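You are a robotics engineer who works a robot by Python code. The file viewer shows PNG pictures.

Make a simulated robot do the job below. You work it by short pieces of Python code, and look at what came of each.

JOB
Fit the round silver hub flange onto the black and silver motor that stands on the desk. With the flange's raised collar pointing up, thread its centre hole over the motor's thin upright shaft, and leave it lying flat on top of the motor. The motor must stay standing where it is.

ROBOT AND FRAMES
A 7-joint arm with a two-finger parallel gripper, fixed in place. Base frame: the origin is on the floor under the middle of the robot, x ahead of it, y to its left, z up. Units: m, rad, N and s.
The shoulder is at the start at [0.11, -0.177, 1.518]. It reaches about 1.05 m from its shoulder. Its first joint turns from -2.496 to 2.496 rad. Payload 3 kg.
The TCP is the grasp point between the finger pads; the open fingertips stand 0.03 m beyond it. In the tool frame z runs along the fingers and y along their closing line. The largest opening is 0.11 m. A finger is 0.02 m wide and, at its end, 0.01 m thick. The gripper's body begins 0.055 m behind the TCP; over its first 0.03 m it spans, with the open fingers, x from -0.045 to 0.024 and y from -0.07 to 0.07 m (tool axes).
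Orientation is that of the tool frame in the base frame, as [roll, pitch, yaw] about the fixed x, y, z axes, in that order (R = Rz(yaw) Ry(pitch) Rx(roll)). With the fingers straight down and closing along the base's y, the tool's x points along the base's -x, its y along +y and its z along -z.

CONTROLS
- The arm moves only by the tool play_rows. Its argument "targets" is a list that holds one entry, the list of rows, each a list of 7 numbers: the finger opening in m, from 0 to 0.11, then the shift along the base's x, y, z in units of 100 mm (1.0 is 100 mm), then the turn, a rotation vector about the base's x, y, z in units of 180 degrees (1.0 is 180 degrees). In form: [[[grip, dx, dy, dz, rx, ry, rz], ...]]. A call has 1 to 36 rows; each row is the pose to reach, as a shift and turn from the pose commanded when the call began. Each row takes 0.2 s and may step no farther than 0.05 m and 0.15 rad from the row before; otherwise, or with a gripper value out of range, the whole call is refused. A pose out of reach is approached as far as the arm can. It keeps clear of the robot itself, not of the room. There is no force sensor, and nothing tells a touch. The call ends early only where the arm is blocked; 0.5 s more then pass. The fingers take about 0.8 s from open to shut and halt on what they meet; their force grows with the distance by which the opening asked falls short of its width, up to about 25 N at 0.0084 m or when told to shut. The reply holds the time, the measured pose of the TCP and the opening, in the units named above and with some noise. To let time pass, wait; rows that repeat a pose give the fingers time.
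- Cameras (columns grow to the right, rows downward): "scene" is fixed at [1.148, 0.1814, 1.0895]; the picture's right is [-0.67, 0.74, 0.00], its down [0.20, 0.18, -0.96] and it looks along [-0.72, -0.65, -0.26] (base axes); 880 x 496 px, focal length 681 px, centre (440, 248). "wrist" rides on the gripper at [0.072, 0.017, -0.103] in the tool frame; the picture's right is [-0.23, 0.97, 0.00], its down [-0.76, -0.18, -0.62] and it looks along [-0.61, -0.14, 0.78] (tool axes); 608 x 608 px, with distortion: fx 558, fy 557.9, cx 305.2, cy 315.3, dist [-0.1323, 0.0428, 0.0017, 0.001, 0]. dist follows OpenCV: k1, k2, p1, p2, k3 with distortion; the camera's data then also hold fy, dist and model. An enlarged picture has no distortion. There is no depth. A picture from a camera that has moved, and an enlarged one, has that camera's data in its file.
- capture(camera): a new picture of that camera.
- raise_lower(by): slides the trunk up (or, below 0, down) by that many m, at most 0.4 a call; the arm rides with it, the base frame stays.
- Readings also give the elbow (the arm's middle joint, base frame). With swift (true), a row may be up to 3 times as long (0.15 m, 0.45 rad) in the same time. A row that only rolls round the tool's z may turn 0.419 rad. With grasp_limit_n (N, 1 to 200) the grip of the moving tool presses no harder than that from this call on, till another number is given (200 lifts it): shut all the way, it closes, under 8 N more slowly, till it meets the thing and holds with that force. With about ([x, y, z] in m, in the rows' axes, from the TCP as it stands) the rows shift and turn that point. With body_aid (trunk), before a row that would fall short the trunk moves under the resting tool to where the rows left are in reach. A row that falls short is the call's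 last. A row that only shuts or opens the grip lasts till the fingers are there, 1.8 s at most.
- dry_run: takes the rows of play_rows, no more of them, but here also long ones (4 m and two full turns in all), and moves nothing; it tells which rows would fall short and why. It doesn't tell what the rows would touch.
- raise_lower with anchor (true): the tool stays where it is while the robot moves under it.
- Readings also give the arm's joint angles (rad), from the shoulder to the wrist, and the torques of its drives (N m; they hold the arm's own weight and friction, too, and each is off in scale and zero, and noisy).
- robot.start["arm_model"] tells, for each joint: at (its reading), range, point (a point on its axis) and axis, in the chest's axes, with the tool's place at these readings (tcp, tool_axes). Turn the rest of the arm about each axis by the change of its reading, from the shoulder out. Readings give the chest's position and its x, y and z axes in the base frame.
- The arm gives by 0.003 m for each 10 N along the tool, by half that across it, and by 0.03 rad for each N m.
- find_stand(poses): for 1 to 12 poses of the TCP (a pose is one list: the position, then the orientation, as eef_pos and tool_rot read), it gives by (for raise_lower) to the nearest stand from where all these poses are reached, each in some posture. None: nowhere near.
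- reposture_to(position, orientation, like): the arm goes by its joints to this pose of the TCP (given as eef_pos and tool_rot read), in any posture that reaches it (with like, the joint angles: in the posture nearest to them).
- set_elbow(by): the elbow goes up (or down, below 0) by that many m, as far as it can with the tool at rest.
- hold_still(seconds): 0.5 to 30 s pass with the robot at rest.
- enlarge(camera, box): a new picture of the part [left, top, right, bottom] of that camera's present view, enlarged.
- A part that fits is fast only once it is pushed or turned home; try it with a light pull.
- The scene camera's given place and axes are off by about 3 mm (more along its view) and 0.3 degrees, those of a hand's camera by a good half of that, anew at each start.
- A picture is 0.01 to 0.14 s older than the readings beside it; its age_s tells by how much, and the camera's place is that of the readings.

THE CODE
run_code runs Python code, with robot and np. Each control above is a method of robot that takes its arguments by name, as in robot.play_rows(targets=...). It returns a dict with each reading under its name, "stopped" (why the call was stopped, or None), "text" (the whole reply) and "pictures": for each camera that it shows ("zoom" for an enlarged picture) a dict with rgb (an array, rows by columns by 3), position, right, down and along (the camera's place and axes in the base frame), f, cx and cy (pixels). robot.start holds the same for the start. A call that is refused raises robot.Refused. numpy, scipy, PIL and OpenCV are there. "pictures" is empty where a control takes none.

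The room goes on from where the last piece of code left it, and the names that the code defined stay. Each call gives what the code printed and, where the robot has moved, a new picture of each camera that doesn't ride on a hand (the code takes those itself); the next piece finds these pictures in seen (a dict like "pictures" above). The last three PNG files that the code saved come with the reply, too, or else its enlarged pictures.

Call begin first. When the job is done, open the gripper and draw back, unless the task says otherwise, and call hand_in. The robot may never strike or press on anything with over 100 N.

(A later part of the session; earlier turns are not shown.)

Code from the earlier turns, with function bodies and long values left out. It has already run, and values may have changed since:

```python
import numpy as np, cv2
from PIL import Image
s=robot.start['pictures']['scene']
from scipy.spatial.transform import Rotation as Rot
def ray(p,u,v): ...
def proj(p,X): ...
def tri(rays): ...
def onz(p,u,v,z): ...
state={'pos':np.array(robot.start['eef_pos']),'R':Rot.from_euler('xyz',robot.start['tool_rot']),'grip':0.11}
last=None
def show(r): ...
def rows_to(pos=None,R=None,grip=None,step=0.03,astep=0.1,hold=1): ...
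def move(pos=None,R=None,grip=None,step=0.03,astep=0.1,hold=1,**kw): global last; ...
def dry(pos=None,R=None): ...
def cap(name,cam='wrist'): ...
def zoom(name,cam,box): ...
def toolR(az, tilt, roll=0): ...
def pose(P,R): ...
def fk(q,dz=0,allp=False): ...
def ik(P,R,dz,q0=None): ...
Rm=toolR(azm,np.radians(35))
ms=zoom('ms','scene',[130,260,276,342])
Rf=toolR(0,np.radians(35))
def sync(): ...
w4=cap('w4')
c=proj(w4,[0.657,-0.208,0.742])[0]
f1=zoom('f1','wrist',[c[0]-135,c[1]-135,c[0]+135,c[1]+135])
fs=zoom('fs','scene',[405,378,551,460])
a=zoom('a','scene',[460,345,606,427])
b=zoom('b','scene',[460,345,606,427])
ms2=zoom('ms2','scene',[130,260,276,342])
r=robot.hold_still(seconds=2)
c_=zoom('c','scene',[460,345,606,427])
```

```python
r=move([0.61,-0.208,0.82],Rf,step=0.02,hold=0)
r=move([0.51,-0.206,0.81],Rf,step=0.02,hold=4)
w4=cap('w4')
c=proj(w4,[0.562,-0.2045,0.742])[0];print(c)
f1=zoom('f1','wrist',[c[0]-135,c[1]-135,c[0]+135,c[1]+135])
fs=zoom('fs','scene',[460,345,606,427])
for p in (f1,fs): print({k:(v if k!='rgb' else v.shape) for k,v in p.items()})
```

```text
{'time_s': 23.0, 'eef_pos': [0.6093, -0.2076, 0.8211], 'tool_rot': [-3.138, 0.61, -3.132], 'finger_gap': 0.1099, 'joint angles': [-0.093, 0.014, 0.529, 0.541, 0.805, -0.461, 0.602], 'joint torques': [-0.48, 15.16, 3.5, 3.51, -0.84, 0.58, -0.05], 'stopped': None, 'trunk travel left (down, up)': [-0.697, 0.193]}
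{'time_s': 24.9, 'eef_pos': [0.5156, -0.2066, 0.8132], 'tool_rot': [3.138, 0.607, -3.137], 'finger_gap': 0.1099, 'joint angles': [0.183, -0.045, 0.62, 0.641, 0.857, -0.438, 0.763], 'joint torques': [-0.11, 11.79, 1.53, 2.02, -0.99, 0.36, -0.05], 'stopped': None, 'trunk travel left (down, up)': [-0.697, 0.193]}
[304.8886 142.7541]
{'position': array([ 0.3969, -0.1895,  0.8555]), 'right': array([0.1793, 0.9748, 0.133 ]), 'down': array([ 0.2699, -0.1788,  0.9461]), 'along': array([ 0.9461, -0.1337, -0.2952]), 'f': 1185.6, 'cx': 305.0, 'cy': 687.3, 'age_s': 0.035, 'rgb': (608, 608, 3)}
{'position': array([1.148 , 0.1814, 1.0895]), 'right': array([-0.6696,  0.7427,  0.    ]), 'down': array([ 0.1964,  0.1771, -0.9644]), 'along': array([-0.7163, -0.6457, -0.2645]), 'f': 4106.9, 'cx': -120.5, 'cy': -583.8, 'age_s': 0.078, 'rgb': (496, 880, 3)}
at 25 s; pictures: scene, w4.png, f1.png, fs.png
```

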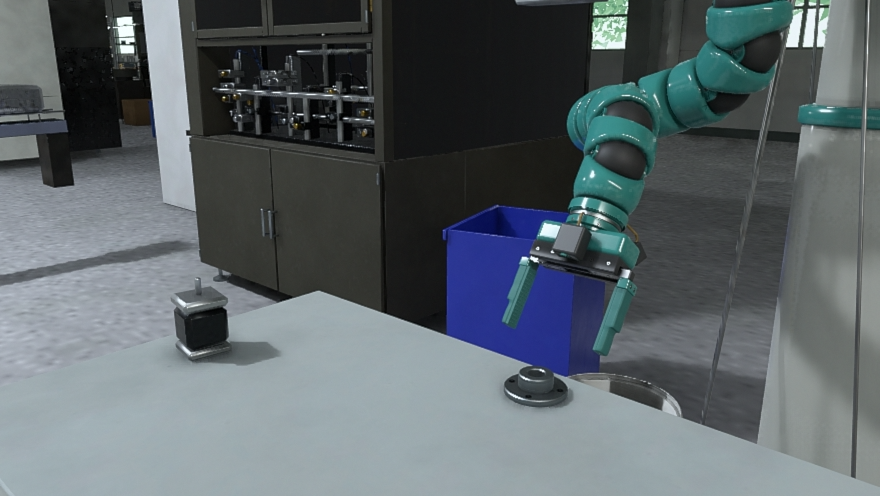

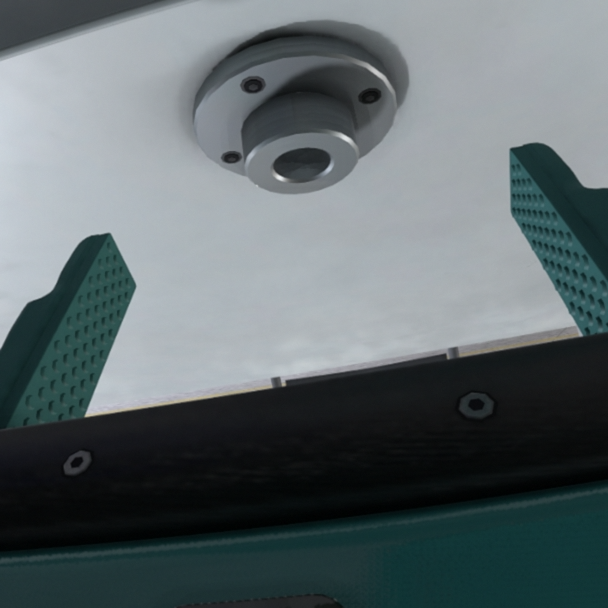

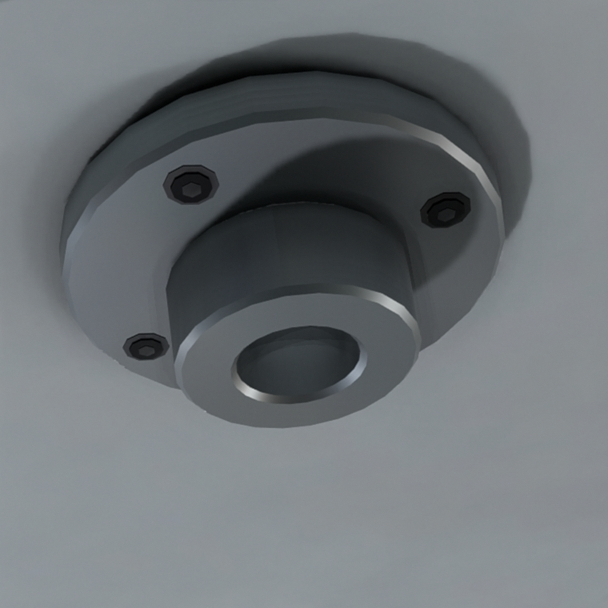

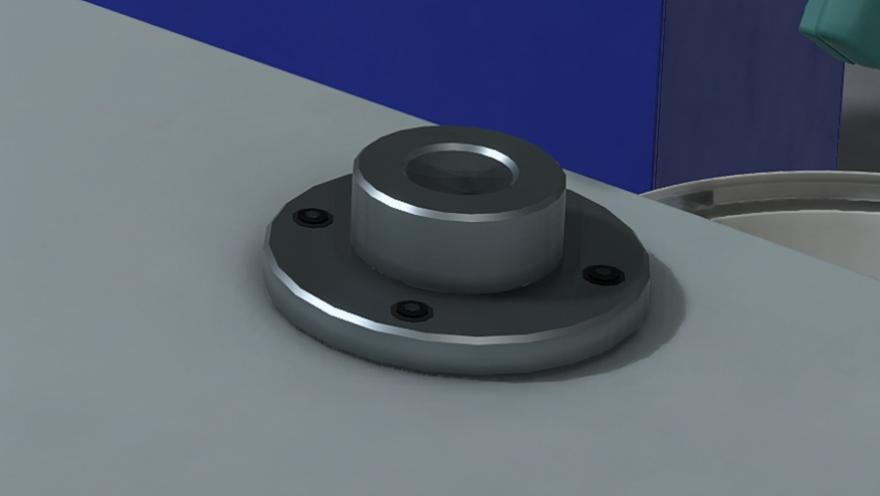

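```python
Ft,e=tri([ray(fs,461,167),ray(f1,299,364)]);print('top',Ft,e)
print('A',tri([ray(fs,313,214),ray(f1,147,351)]))
print('C',tri([ray(fs,603,272),ray(f1,447,213)]))
def circ(c,r,n=90):
    t=np.linspace(0,2*np.pi,n);return np.c_[c[0]+r*np.cos(t),c[1]+r*np.sin(t),np.full(n,c[2])]
def overlay(p,curves,name):
    im=p['rgb'].copy()
    for cv_,col in curves:
        uv=proj(p,cv_)
        cv2.polylines(im,[np.round(uv*16).astype(np.int32)],False,col,1,cv2.LINE_AA,4)
    Image.fromarray(im).save(name+'.png')
def fitc(P):
    P=np.array(P);A=np.c_[2*P[:,:2],np.ones(len(P))];x=np.linalg.lstsq(A,(P[:,:2]**2).sum(1),rcond=None)[0]
    return x[:2],np.sqrt(x[2]+x[0]**2+x[1]**2)
print('hole',fitc([onz(f1,*uv,Ft[2]-0.001) for uv in [(238,370),(300,326),(360,352),(300,396),(265,393),(340,380)]]))
print('collar',fitc([onz(f1,*uv,Ft[2]-0.001) for uv in [(174,365),(310,285),(420,335),(280,428),(215,311),(380,293)]]))
def flange_curves(T):
    T=np.array(T)
    return [(circ(T,0.0102),(255,0,0)),(circ(T-[0,0,0.001],0.0195),(0,255,0)),(circ(T-[0,0,0.016],0.0195),(0,255,0)),(circ(T-[0,0,0.017],0.0355),(255,255,0)),(circ(T-[0,0,0.024],0.0355),(255,255,0))]
overlay(f1,flange_curves(Ft),'o1');overlay(fs,flange_curves(Ft),'o2')
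```

```text
top [ 0.5572 -0.206   0.7536] [np.float64(8.187873640865697e-05), np.float64(8.187873640872967e-05)]
A (array([ 0.5667, -0.2323,  0.7388]), [np.float64(2.4286514738258772e-06), np.float64(2.4286514737662474e-06)])
C (array([ 0.5496, -0.1795,  0.7385]), [np.float64(0.0003460340885190592), np.float64(0.00034603408851898555)])
hole (array([ 0.5584, -0.2062]), np.float64(0.009604152768233077))
collar (array([ 0.5585, -0.2064]), np.float64(0.01952905564338881))
at 25 s; pictures: o1.png, o2.png
```

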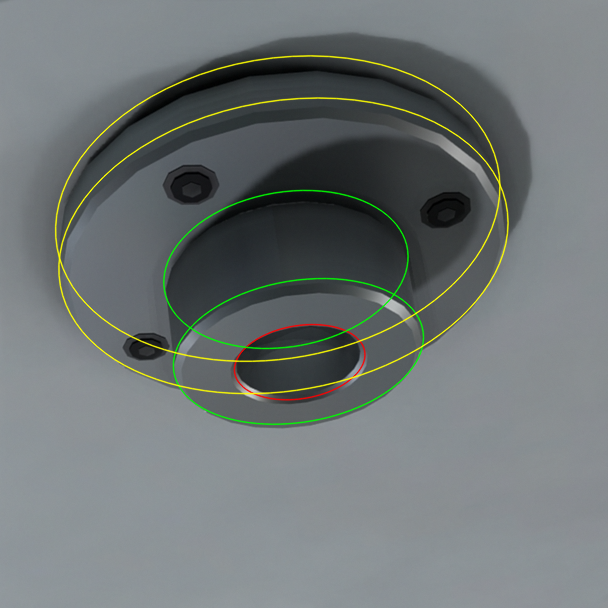

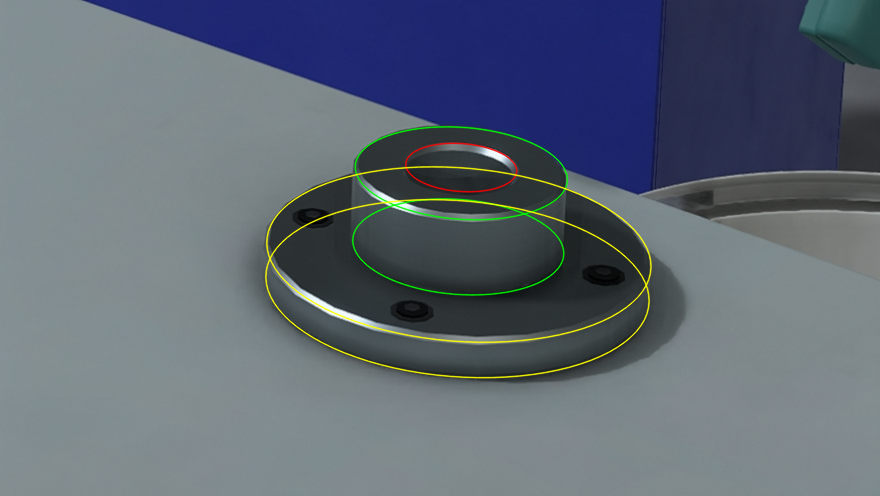

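```python
# fingertip corners in the tool frame, from the wrist picture
Rt=Rot.from_euler('xyz',last['tool_rot']);pt=np.array(last['eef_pos'])
for uv,y in (((109,233),-0.055),((136,286),-0.055),((511,149),0.055),((512,212),0.055)):
    o,d=ray(w4,*uv);o=Rt.inv().apply(o-pt);d=Rt.inv().apply(d);print(o+d*(y-o[1])/d[1])
def cur(r=None):
    r=r or last
    return np.array(r['eef_pos']),Rot.from_euler('xyz',r['tool_rot'])
def goto(P,R,grip=None,step=0.02,hold=3,**kw):
    state['pos'],state['R']=cur()
    return move(P,R,grip,step=step,hold=hold,**kw)
F=np.array([0.5582,-0.206,0.7536])
G=np.array([0.5462,-0.206,0.7713])
r=goto(G+[-0.003,0,0.012],Rf,step=0.012)
print(r['text'])
w5=cap('w5')
fs2=zoom('fs2','scene',[460,330,620,420])
```

```text
[ 0.0084 -0.055   0.0355]
[-0.0111 -0.055   0.0358]
[0.0133 0.055  0.0245]
[-0.0044  0.055   0.0247]
{'time_s': 26.3, 'eef_pos': [0.5431, -0.2053, 0.7817], 'tool_rot': [-3.139, 0.612, 3.141], 'finger_gap': 0.1099, 'joint angles': [-0.007, -0.056, 0.517, 0.581, 0.681, -0.436, 0.661], 'joint torques': [-0.04, 12.65, 3.02, 2.65, -0.98, 0.35, 0.04], 'stopped': None, 'trunk travel left (down, up)': [-0.697, 0.193]}
time_s: 26.3
eef_pos: [0.5431, -0.2053, 0.7817]
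tool_rot: [-3.139, 0.612, 3.141]
finger_gap: 0.1099
joint angles: [-0.007, -0.056, 0.517, 0.581, 0.681, -0.436, 0.661]
joint torques: [-0.04, 12.65, 3.02, 2.65, -0.98, 0.35, 0.04]
elbow: [0.2267, -0.3223, 0.9629]
joints allow a turn about the tool's z of: [3.84, -3.665]
trunk travel left (down, up): [-0.697, 0.193]
chest position: [0.0006, -0.0031, 1.3053]
chest axes: [[1.0, 0.0, -0.0008], [0.0, 1.0, 0.0017], [0.0008, -0.0017, 1.0]]
at 26 s; pictures: scene, w5.png, fs2.png
```

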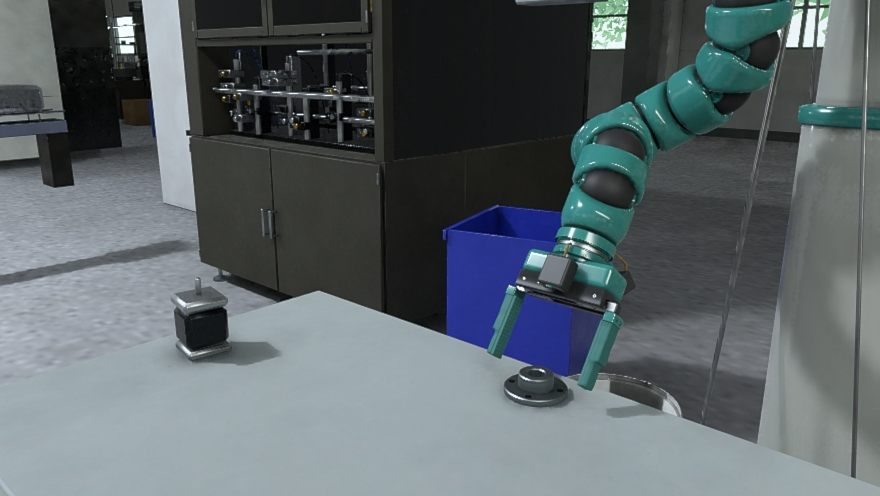

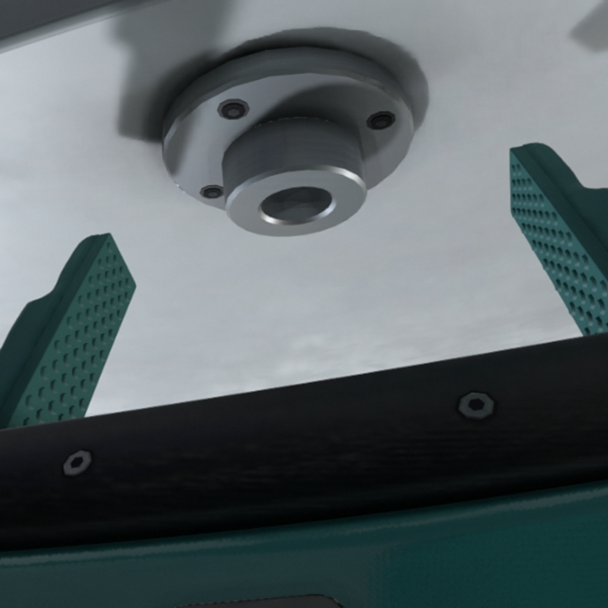

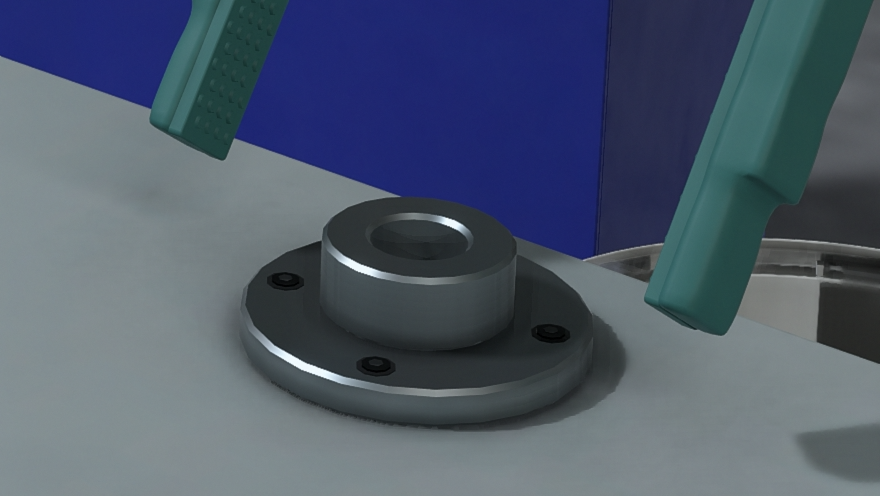

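```python
pt,Rt=cur()
for nm,tl,uvs,uvw in (('L low',[0.01,-0.055,0.03],(225,160),(109,233)),('L up',[-0.01,-0.055,0.03],(168,131),(136,286)),('R up',[-0.01,0.055,0.03],(645,299),(512,212))):
    X=pt+Rt.apply(tl);Y,e=tri([ray(fs2,*uvs),ray(w5,*uvw)])
    print(nm,X,Y,Y-X,np.round(e,4),proj(fs2,X),proj(w5,X))
f2=zoom('f2','wrist',[150,20,450,320])
print('flange',tri([ray(fs2,420,235),ray(w5,296,204)]))
```

```text
L low [ 0.552  -0.2604  0.7515] [ 0.5521 -0.2597  0.7522] [0.0001 0.0007 0.0007] [0.0004 0.0004] [[221.4235 160.2142]] [[107.2891 230.1008]]
L up [ 0.5684 -0.2604  0.763 ] [ 0.5692 -0.2612  0.763 ] [ 0.0008 -0.0008 -0.    ] [0.0008 0.0008] [[175.3998 134.1994]] [[135.678  287.0021]]
R up [ 0.5686 -0.1504  0.7628] [ 0.5672 -0.1498  0.7624] [-0.0015  0.0006 -0.0004] [0.0015 0.0015] [[630.8154 295.7553]] [[513.9088 212.9932]]
flange (array([ 0.5564, -0.2071,  0.7533]), [np.float64(0.0006671721358172397), np.float64(0.0006671721358173971)])
at 26 s; pictures: f2.png
```

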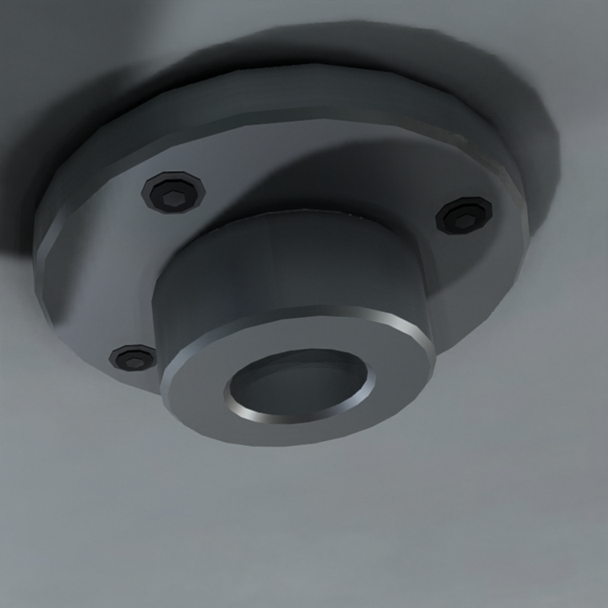

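```python
G=np.array([0.5455,-0.2068,0.7716])
r=goto(G,Rf,grip=0.085,step=0.005,hold=4)
r=robot.hold_still(seconds=0.5);last=r;show(r)
w6=cap('w6')
fs3=zoom('fs3','scene',[460,330,620,420])
print('flange',tri([ray(fs3,420,235),ray(w6,*proj(w6,F)[0])]))
```

```text
{'time_s': 27.8, 'eef_pos': [0.5455, -0.2072, 0.7711], 'tool_rot': [-3.141, 0.612, 3.139], 'finger_gap': 0.0851, 'joint angles': [-0.04, -0.058, 0.513, 0.567, 0.665, -0.424, 0.656], 'joint torques': [0.0, 12.76, 3.35, 2.47, -0.88, 0.44, -0.01], 'stopped': None, 'trunk travel left (down, up)': [-0.697, 0.193]}
{'time_s': 28.3, 'eef_pos': [0.5455, -0.2072, 0.7711], 'tool_rot': [-3.141, 0.612, 3.139], 'finger_gap': 0.0851, 'joint angles': [-0.04, -0.058, 0.513, 0.567, 0.665, -0.424, 0.656], 'joint torques': [-0.3, 12.12, 3.19, 2.16, -0.92, 0.4, 0.03], 'stopped': None, 'trunk travel left (down, up)': [-0.697, 0.193]}
flange (array([ 0.5577, -0.2058,  0.7538]), [np.float64(0.00013147303398132744), np.float64(0.00013147303398133056)])
at 28 s; pictures: scene, w6.png, fs3.png
```

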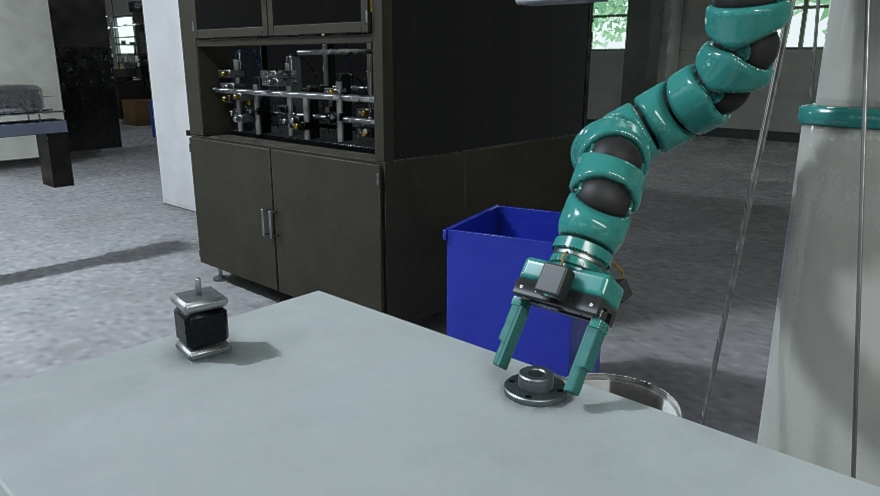

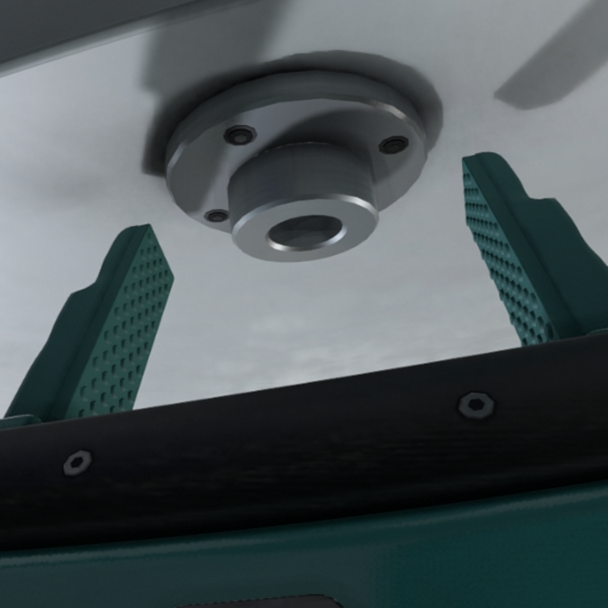

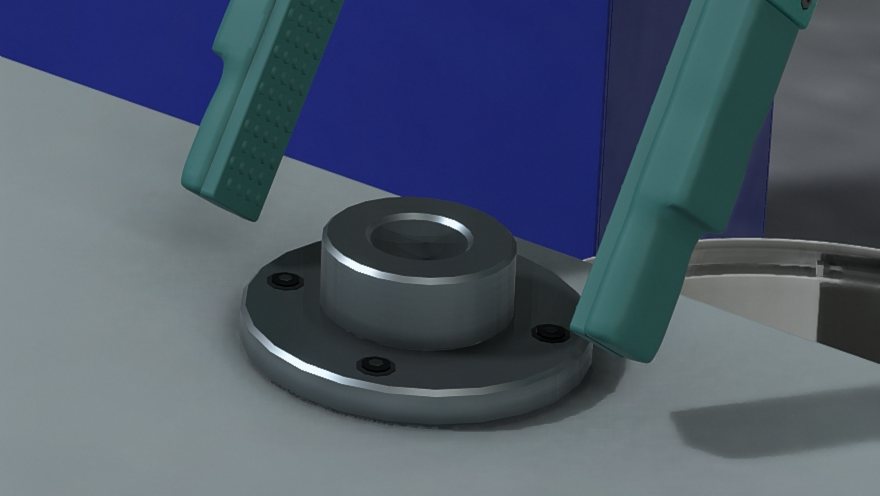

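```python
rows=[[g,0,0,0,0,0,0] for g in (0.07,0.055,0.046,0.046,0.04,0.035,0.0,0.0,0.0)]
r=robot.play_rows(targets=[rows]);last=r;show(r);state['grip']=0.0
w7=cap('w7')
fs4=zoom('fs4','scene',[460,330,620,420])
```

```text
{'time_s': 31.7, 'eef_pos': [0.5455, -0.2071, 0.7708], 'tool_rot': [-3.139, 0.612, 3.139], 'finger_gap': 0.0391, 'joint angles': [-0.042, -0.059, 0.513, 0.567, 0.661, -0.424, 0.658], 'joint torques': [-0.02, 13.73, 3.04, 3.96, -0.95, 1.57, -0.11], 'stopped': None, 'trunk travel left (down, up)': [-0.697, 0.193]}
at 32 s; pictures: scene, w7.png, fs4.png
```

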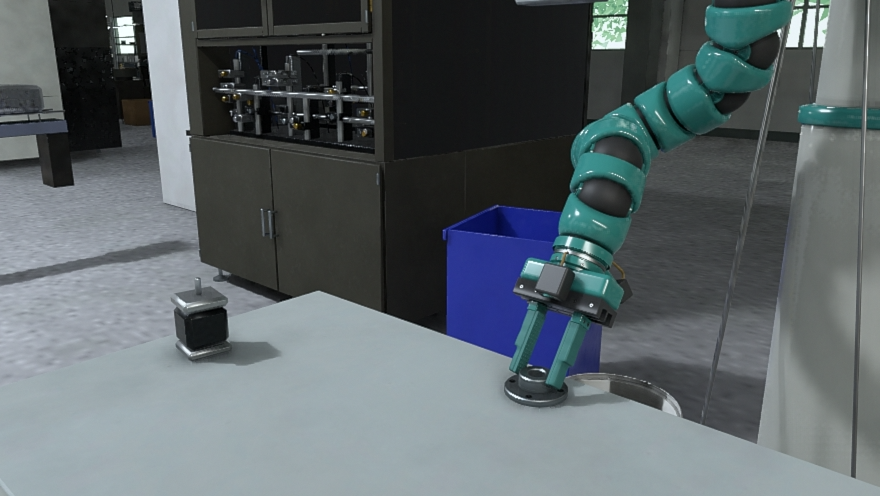

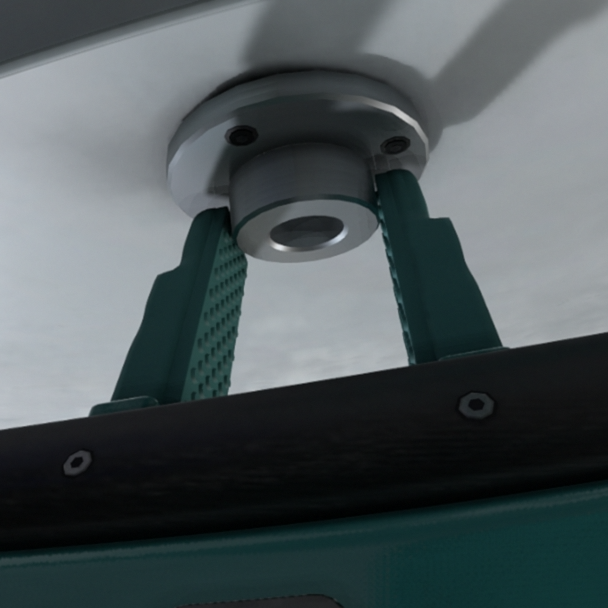

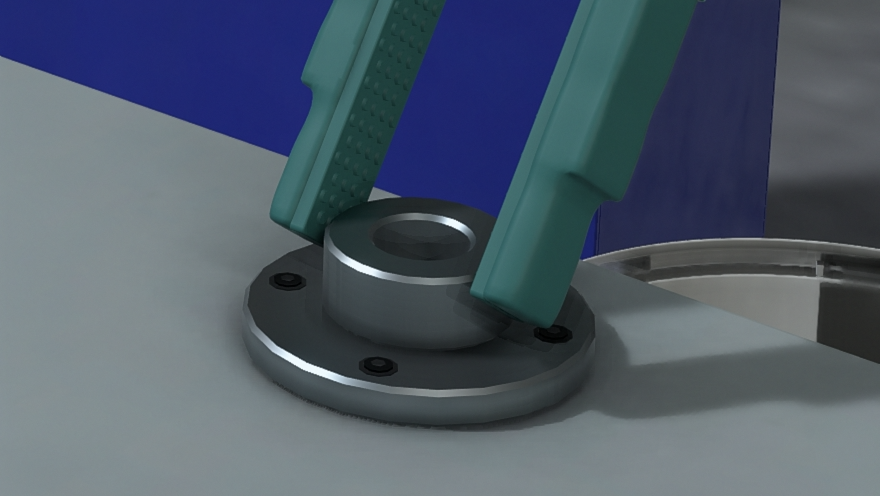

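```python
g0=zoom('g0','wrist',[150,30,450,330])
pg,Rg=cur()
r=goto(pg+[0,0,0.03],Rf,grip=0.0,step=0.006,hold=4)
g1=zoom('g1','wrist',[150,30,450,330])
fs5=zoom('fs5','scene',[460,320,620,410])
```

```text
{'time_s': 33.8, 'eef_pos': [0.5459, -0.2055, 0.8029], 'tool_rot': [3.141, 0.608, -3.137], 'finger_gap': 0.0391, 'joint angles': [0.059, -0.04, 0.511, 0.599, 0.731, -0.459, 0.63], 'joint torques': [-0.16, 19.49, 2.34, 6.38, -1.37, 2.55, -0.04], 'stopped': None, 'trunk travel left (down, up)': [-0.697, 0.193]}
at 34 s; pictures: scene, g0.png, g1.png, fs5.png
```

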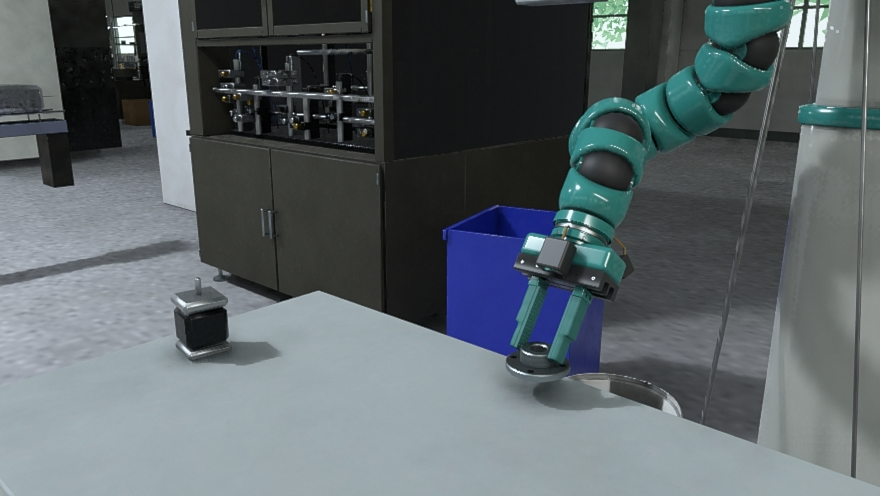

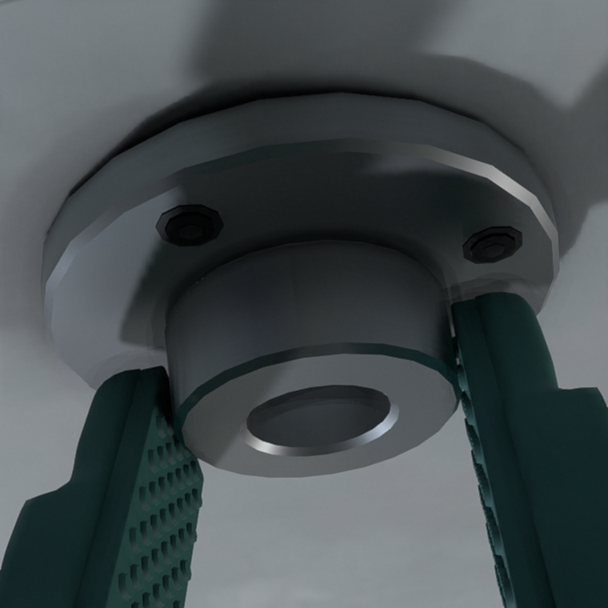

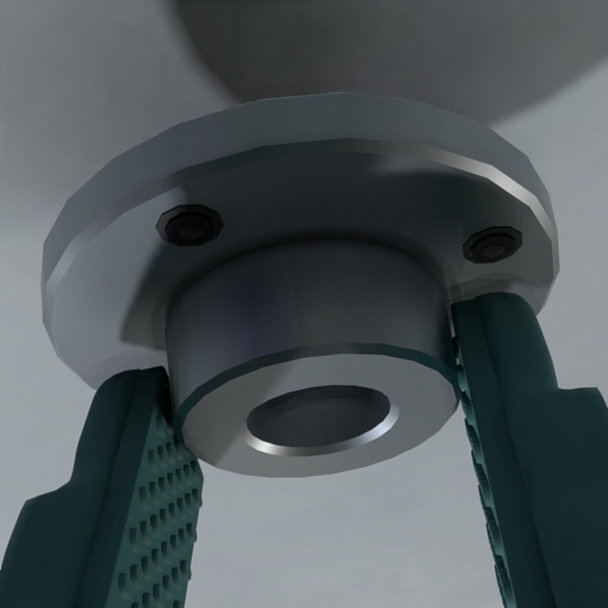

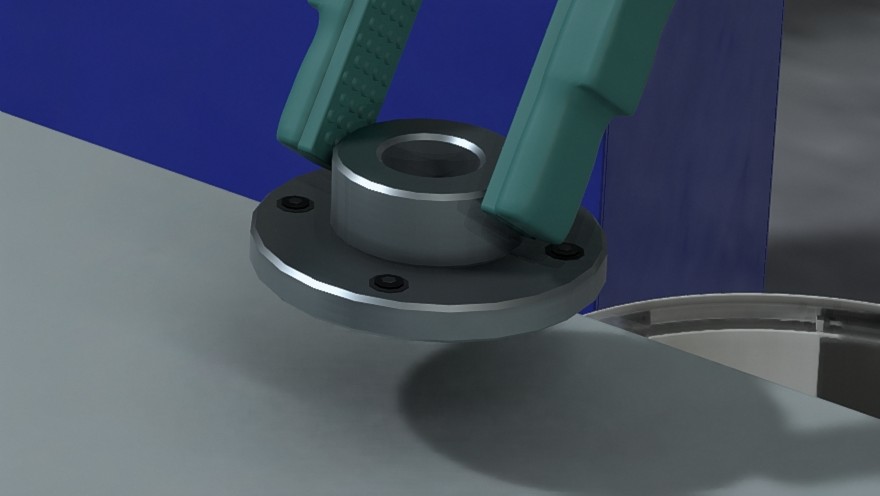

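```python
r=robot.hold_still(seconds=0.5);last=r;show(r)
g1=zoom('g1','wrist',[150,30,450,330]);fs5=zoom('fs5','scene',[460,320,620,410])
pt,Rt=cur()
X,e=tri([ray(fs5,433,155),ray(g1,323,420)]);print(X,e,Rt.inv().apply(X-pt))
X0,e=tri([ray(fs4,423,236),ray(g0,323,420)]);print(X0,e,Rg.inv().apply(X0-pg))
up_t=Rg.inv().apply([0,0,1]);print(up_t)
dry([0.60,-0.24,0.89],toolR(-0.1,np.radians(35)))
r=goto([0.59,-0.23,0.88],toolR(-0.08,np.radians(35)),grip=0.0,step=0.015,hold=0)
dry([0.64,-0.43,0.91],toolR(-0.42,np.radians(35)))
```

```text
{'time_s': 34.3, 'eef_pos': [0.5459, -0.2054, 0.8029], 'tool_rot': [3.141, 0.608, -3.137], 'finger_gap': 0.0391, 'joint angles': [0.059, -0.04, 0.511, 0.599, 0.731, -0.459, 0.63], 'joint torques': [0.18, 19.05, 2.97, 6.4, -1.43, 2.68, -0.09], 'stopped': None, 'trunk travel left (down, up)': [-0.697, 0.193]}
[ 0.5576 -0.2039  0.7837] [np.float64(0.00010631672295855766), np.float64(0.00010631672295864596)] [0.0014 0.0014 0.0224]
[ 0.5576 -0.2049  0.7536] [np.float64(0.000175899364056919), np.float64(0.00017589936405697777)] [0.     0.0023 0.021 ]
[-0.5745 -0.0021 -0.8185]
every row is in reach
{'time_s': 36.2, 'eef_pos': [0.5901, -0.233, 0.8769], 'tool_rot': [3.136, 0.611, 3.062], 'finger_gap': 0.0391, 'joint angles': [0.145, 0.042, 0.468, 0.613, 0.827, -0.55, 0.621], 'joint torques': [-0.53, 23.26, 1.5, 5.54, -1.5, 2.95, -0.03], 'stopped': None, 'trunk travel left (down, up)': [-0.697, 0.193]}
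every row is in reach
at 36 s; pictures: scene, g1.png, fs5.png
```

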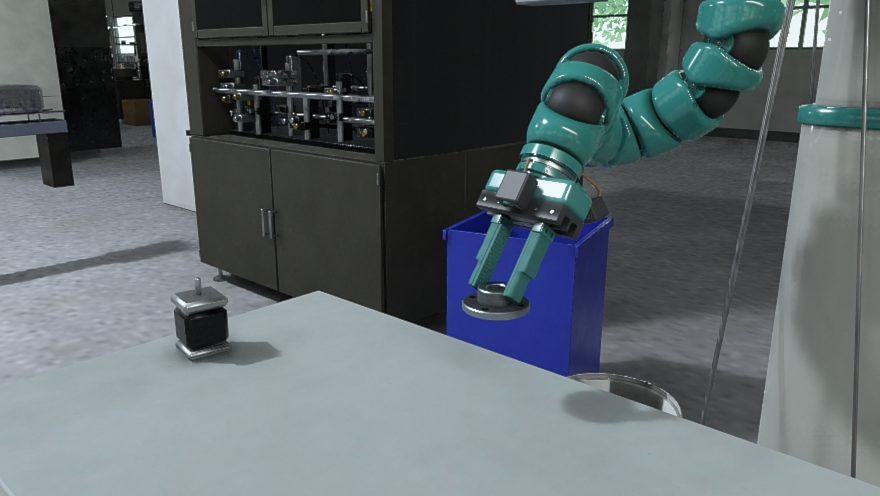

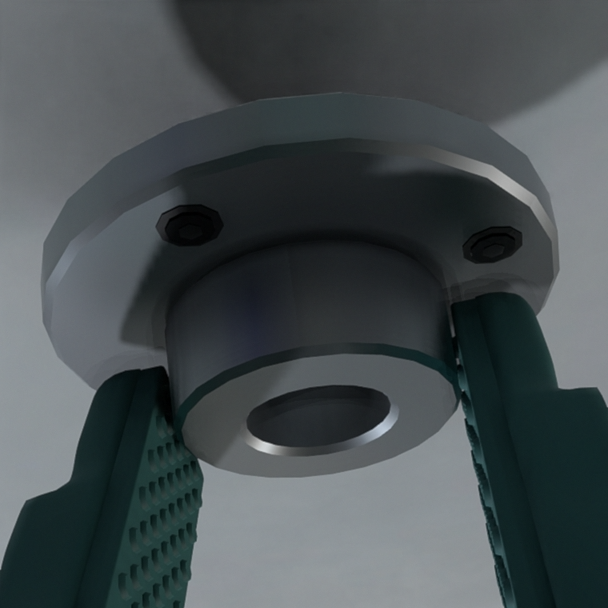

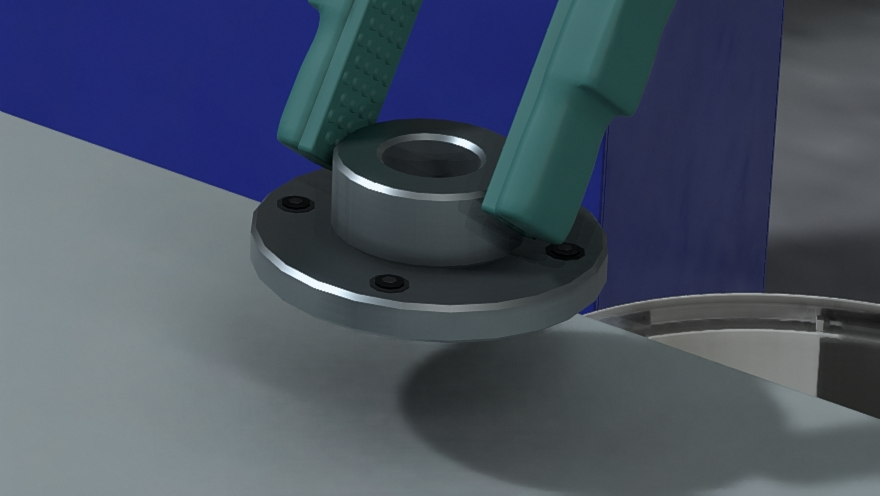

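```python
r=move([0.65,-0.47,0.895],toolR(-0.49,np.radians(35)),grip=0.0,step=0.02,hold=2)
r=robot.raise_lower(by=-0.15,anchor=True);last=r;show(r)
state['pos'],state['R']=cur()
off=np.array([0.0007,0.001,0.0217])  # collar-top centre in tool frame
S=np.array([0.7495,-0.5865,0.8075])
def tcp_for(bottom,R): return np.array(bottom)+[0,0,0.024]-R.apply(off)
for h in (0.04,0.0):
    print(tcp_for(S+[0,0,h],Rm));dry(tcp_for(S+[0,0,h],Rm),Rm)
g2=zoom('g2','wrist',[150,30,450,330])
```

```text
{'time_s': 39.3, 'eef_pos': [0.6491, -0.4722, 0.8937], 'tool_rot': [3.135, 0.618, 2.649], 'finger_gap': 0.0391, 'joint angles': [0.171, 0.131, 0.487, 0.442, 0.773, -0.503, 0.44], 'joint torques': [-0.41, 26.99, 6.6, 7.25, -1.1, 2.96, -0.01], 'stopped': None, 'trunk travel left (down, up)': [-0.697, 0.193]}
{'time_s': 42.2, 'eef_pos': [0.651, -0.4725, 0.8936], 'tool_rot': [3.136, 0.614, 2.65], 'finger_gap': 0.0391, 'joint angles': [0.307, 0.236, 0.464, 0.496, 0.902, -0.648, 0.463], 'joint torques': [-0.23, 28.82, 3.89, 5.74, -1.22, 2.87, -0.08], 'stopped': None, 'trunk travel left (down, up)': [-0.547, 0.343]}
[ 0.739  -0.5809  0.8897]
every row is in reach
[ 0.739  -0.5809  0.8497]
every row is in reach
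at 42 s; pictures: scene, g2.png
```

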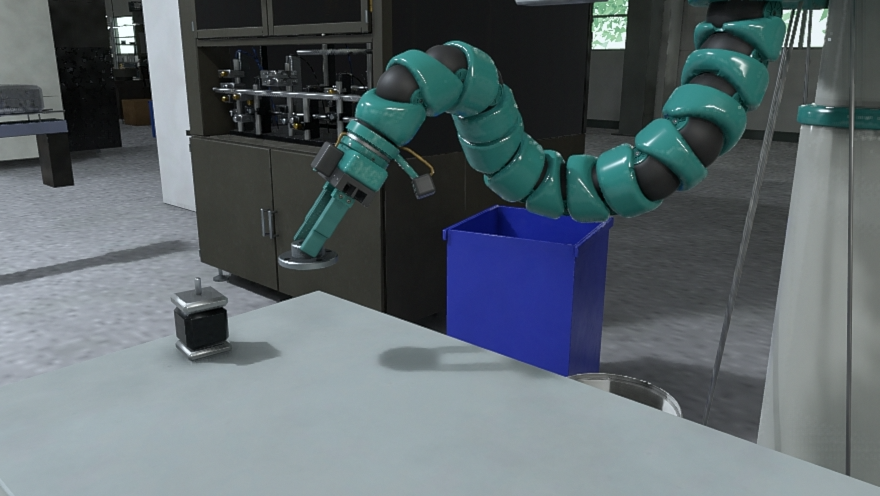

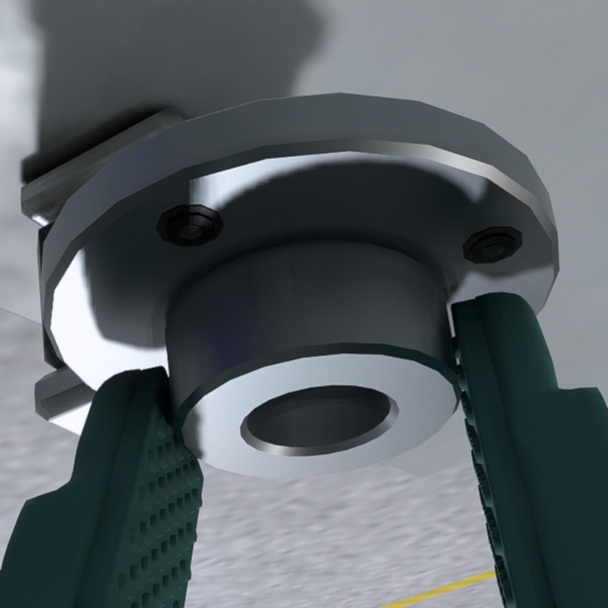

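```python
P=tcp_for(S+[0,0,0.06],Rm);dry(P,Rm)
r=goto(P,Rm,grip=0.0,step=0.015,hold=4)
r=robot.hold_still(seconds=0.5);last=r;show(r)
h1=zoom('h1','wrist',[130,0,450,320])
hs=zoom('hs','scene',[100,215,290,322])
```

```text
every row is in reach
{'time_s': 45.1, 'eef_pos': [0.7391, -0.5802, 0.9097], 'tool_rot': [-3.14, 0.608, 2.569], 'finger_gap': 0.0391, 'joint angles': [0.014, 0.368, 0.452, 0.248, 0.456, -0.532, -0.007], 'joint torques': [0.13, 32.71, 6.0, 11.95, 0.07, 3.23, 0.03], 'stopped': None, 'trunk travel left (down, up)': [-0.547, 0.343]}
{'time_s': 45.6, 'eef_pos': [0.7391, -0.5804, 0.9097], 'tool_rot': [-3.14, 0.608, 2.569], 'finger_gap': 0.0391, 'joint angles': [0.014, 0.368, 0.452, 0.248, 0.456, -0.532, -0.007], 'joint torques': [-0.13, 32.27, 5.88, 11.77, 0.06, 3.31, -0.11], 'stopped': None, 'trunk travel left (down, up)': [-0.557, 0.333]}
at 46 s; pictures: scene, h1.png, hs.png
```

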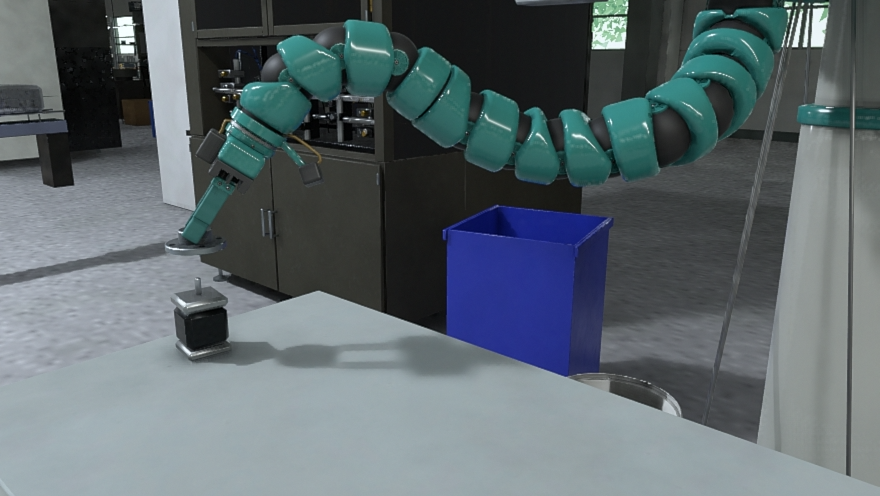

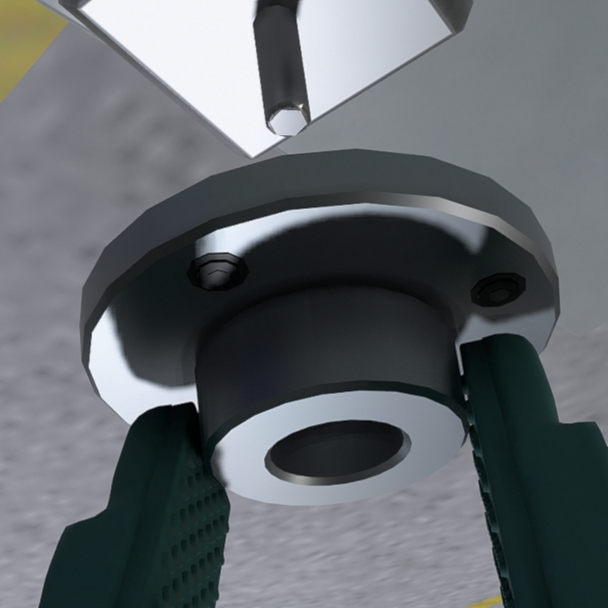

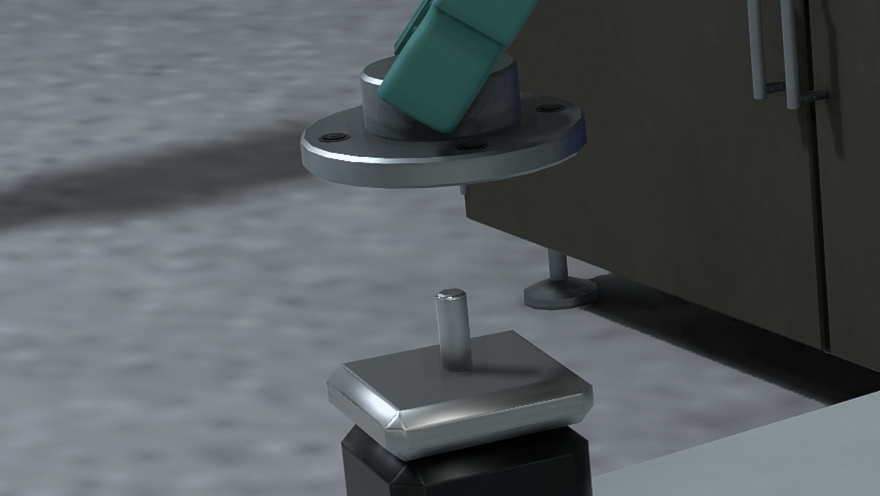

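```python
tip,e1=tri([ray(hs,451.5,292),ray(h1,288,122)])
top,e2=tri([ray(hs,439.5,69),ray(h1,338,451)])
pt,Rt=cur()
print(tip,e1,top,e2,'offset',top-tip,'predicted top',pt+Rt.apply(off),'axis',Rt.apply(up_t))
ax=np.array([tip-[0,0,0.0217],tip+[0,0,0.07]])
def fc(T):
    T=np.array(T)
    return [(circ(T,0.0107),(255,0,0)),(circ(T-[0,0,0.001],0.0195),(0,255,0)),(circ(T-[0,0,0.0168],0.035),(255,255,0)),(circ(T-[0,0,0.023],0.035),(255,255,0))]
overlay(h1,fc(top)+[(ax,(255,0,255))],'o1');overlay(hs,fc(top)+[(ax,(255,0,255))],'o2')
```

```text
[ 0.7488 -0.5865  0.8285] [np.float64(0.0003161211170269238), np.float64(0.0003161211170269142)] [ 0.7468 -0.5843  0.89  ] [np.float64(0.0002082012609332349), np.float64(0.00020820126093301197)] offset [-0.002   0.0022  0.0615] predicted top [ 0.7496 -0.586   0.8915] axis [ 0.0029 -0.0029  1.    ]
at 46 s; pictures: o1.png, o2.png
```

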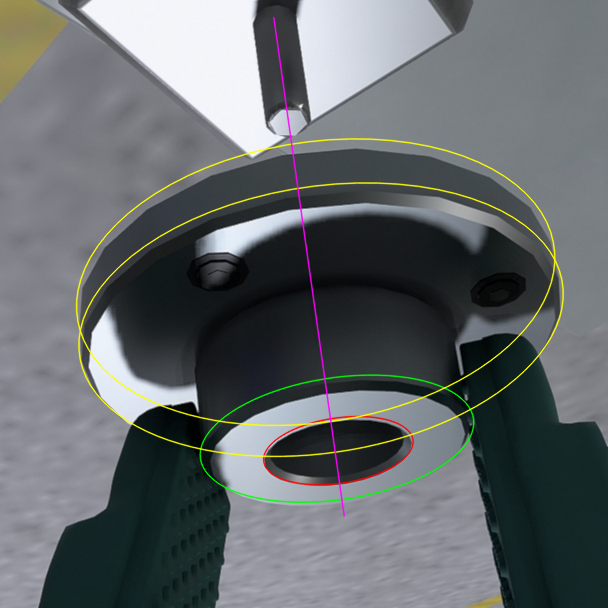

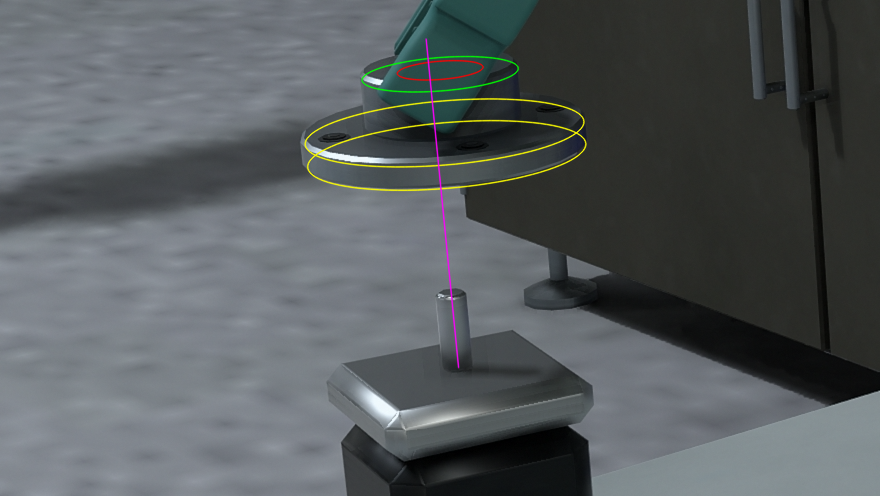

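```python
r=move(state['pos']+[0.0016,-0.0018,-0.033],Rm,grip=0.0,step=0.006,hold=4)
r=robot.hold_still(seconds=0.5);last=r;show(r)
h2=zoom('h2','wrist',[130,0,450,320])
hs2=zoom('hs2','scene',[125,240,271,322])
```

```text
{'time_s': 47.7, 'eef_pos': [0.7403, -0.5814, 0.8772], 'tool_rot': [-3.14, 0.608, 2.569], 'finger_gap': 0.0391, 'joint angles': [0.019, 0.353, 0.443, 0.239, 0.464, -0.508, 0.0], 'joint torques': [-0.44, 32.8, 6.01, 11.65, 0.07, 3.2, -0.04], 'stopped': None, 'trunk travel left (down, up)': [-0.557, 0.333]}
{'time_s': 48.2, 'eef_pos': [0.7403, -0.5814, 0.8772], 'tool_rot': [-3.14, 0.608, 2.569], 'finger_gap': 0.0391, 'joint angles': [0.019, 0.353, 0.443, 0.239, 0.464, -0.508, -0.002], 'joint torques': [0.09, 32.64, 5.78, 11.9, 0.09, 3.31, -0.07], 'stopped': None, 'trunk travel left (down, up)': [-0.557, 0.333]}
at 48 s; pictures: scene, h2.png, hs2.png
```

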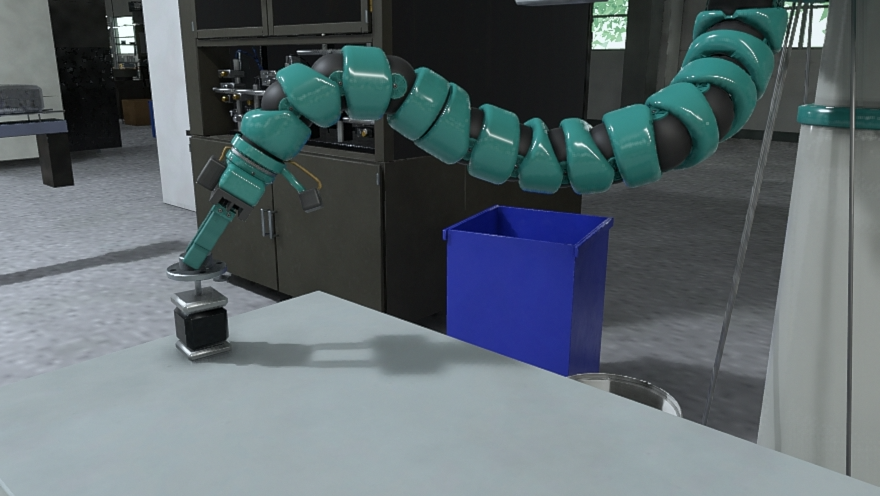

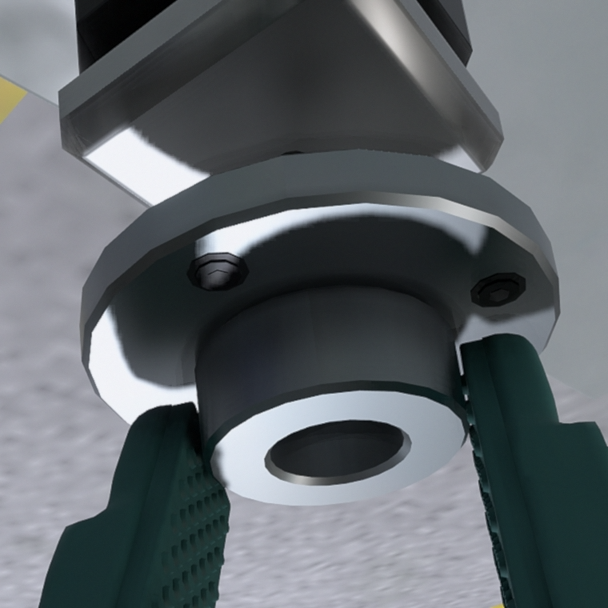

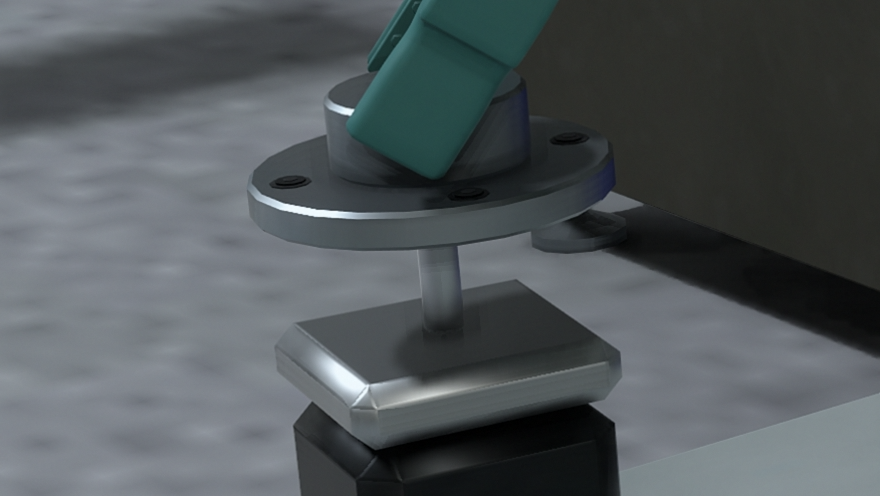

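```python
r=move(state['pos']+[0,0,-0.011],Rm,grip=0.0,step=0.002,hold=3)
h3=zoom('h3','wrist',[130,0,450,320])
hs3=zoom('hs3','scene',[125,240,271,322])
```

```text
{'time_s': 50.1, 'eef_pos': [0.7399, -0.5811, 0.8655], 'tool_rot': [-3.14, 0.61, 2.568], 'finger_gap': 0.0391, 'joint angles': [0.019, 0.347, 0.44, 0.236, 0.466, -0.497, 0.0], 'joint torques': [-0.21, 32.86, 6.31, 12.14, 0.06, 3.34, -0.08], 'stopped': None, 'trunk travel left (down, up)': [-0.557, 0.333]}
at 50 s; pictures: scene, h3.png, hs3.png
```

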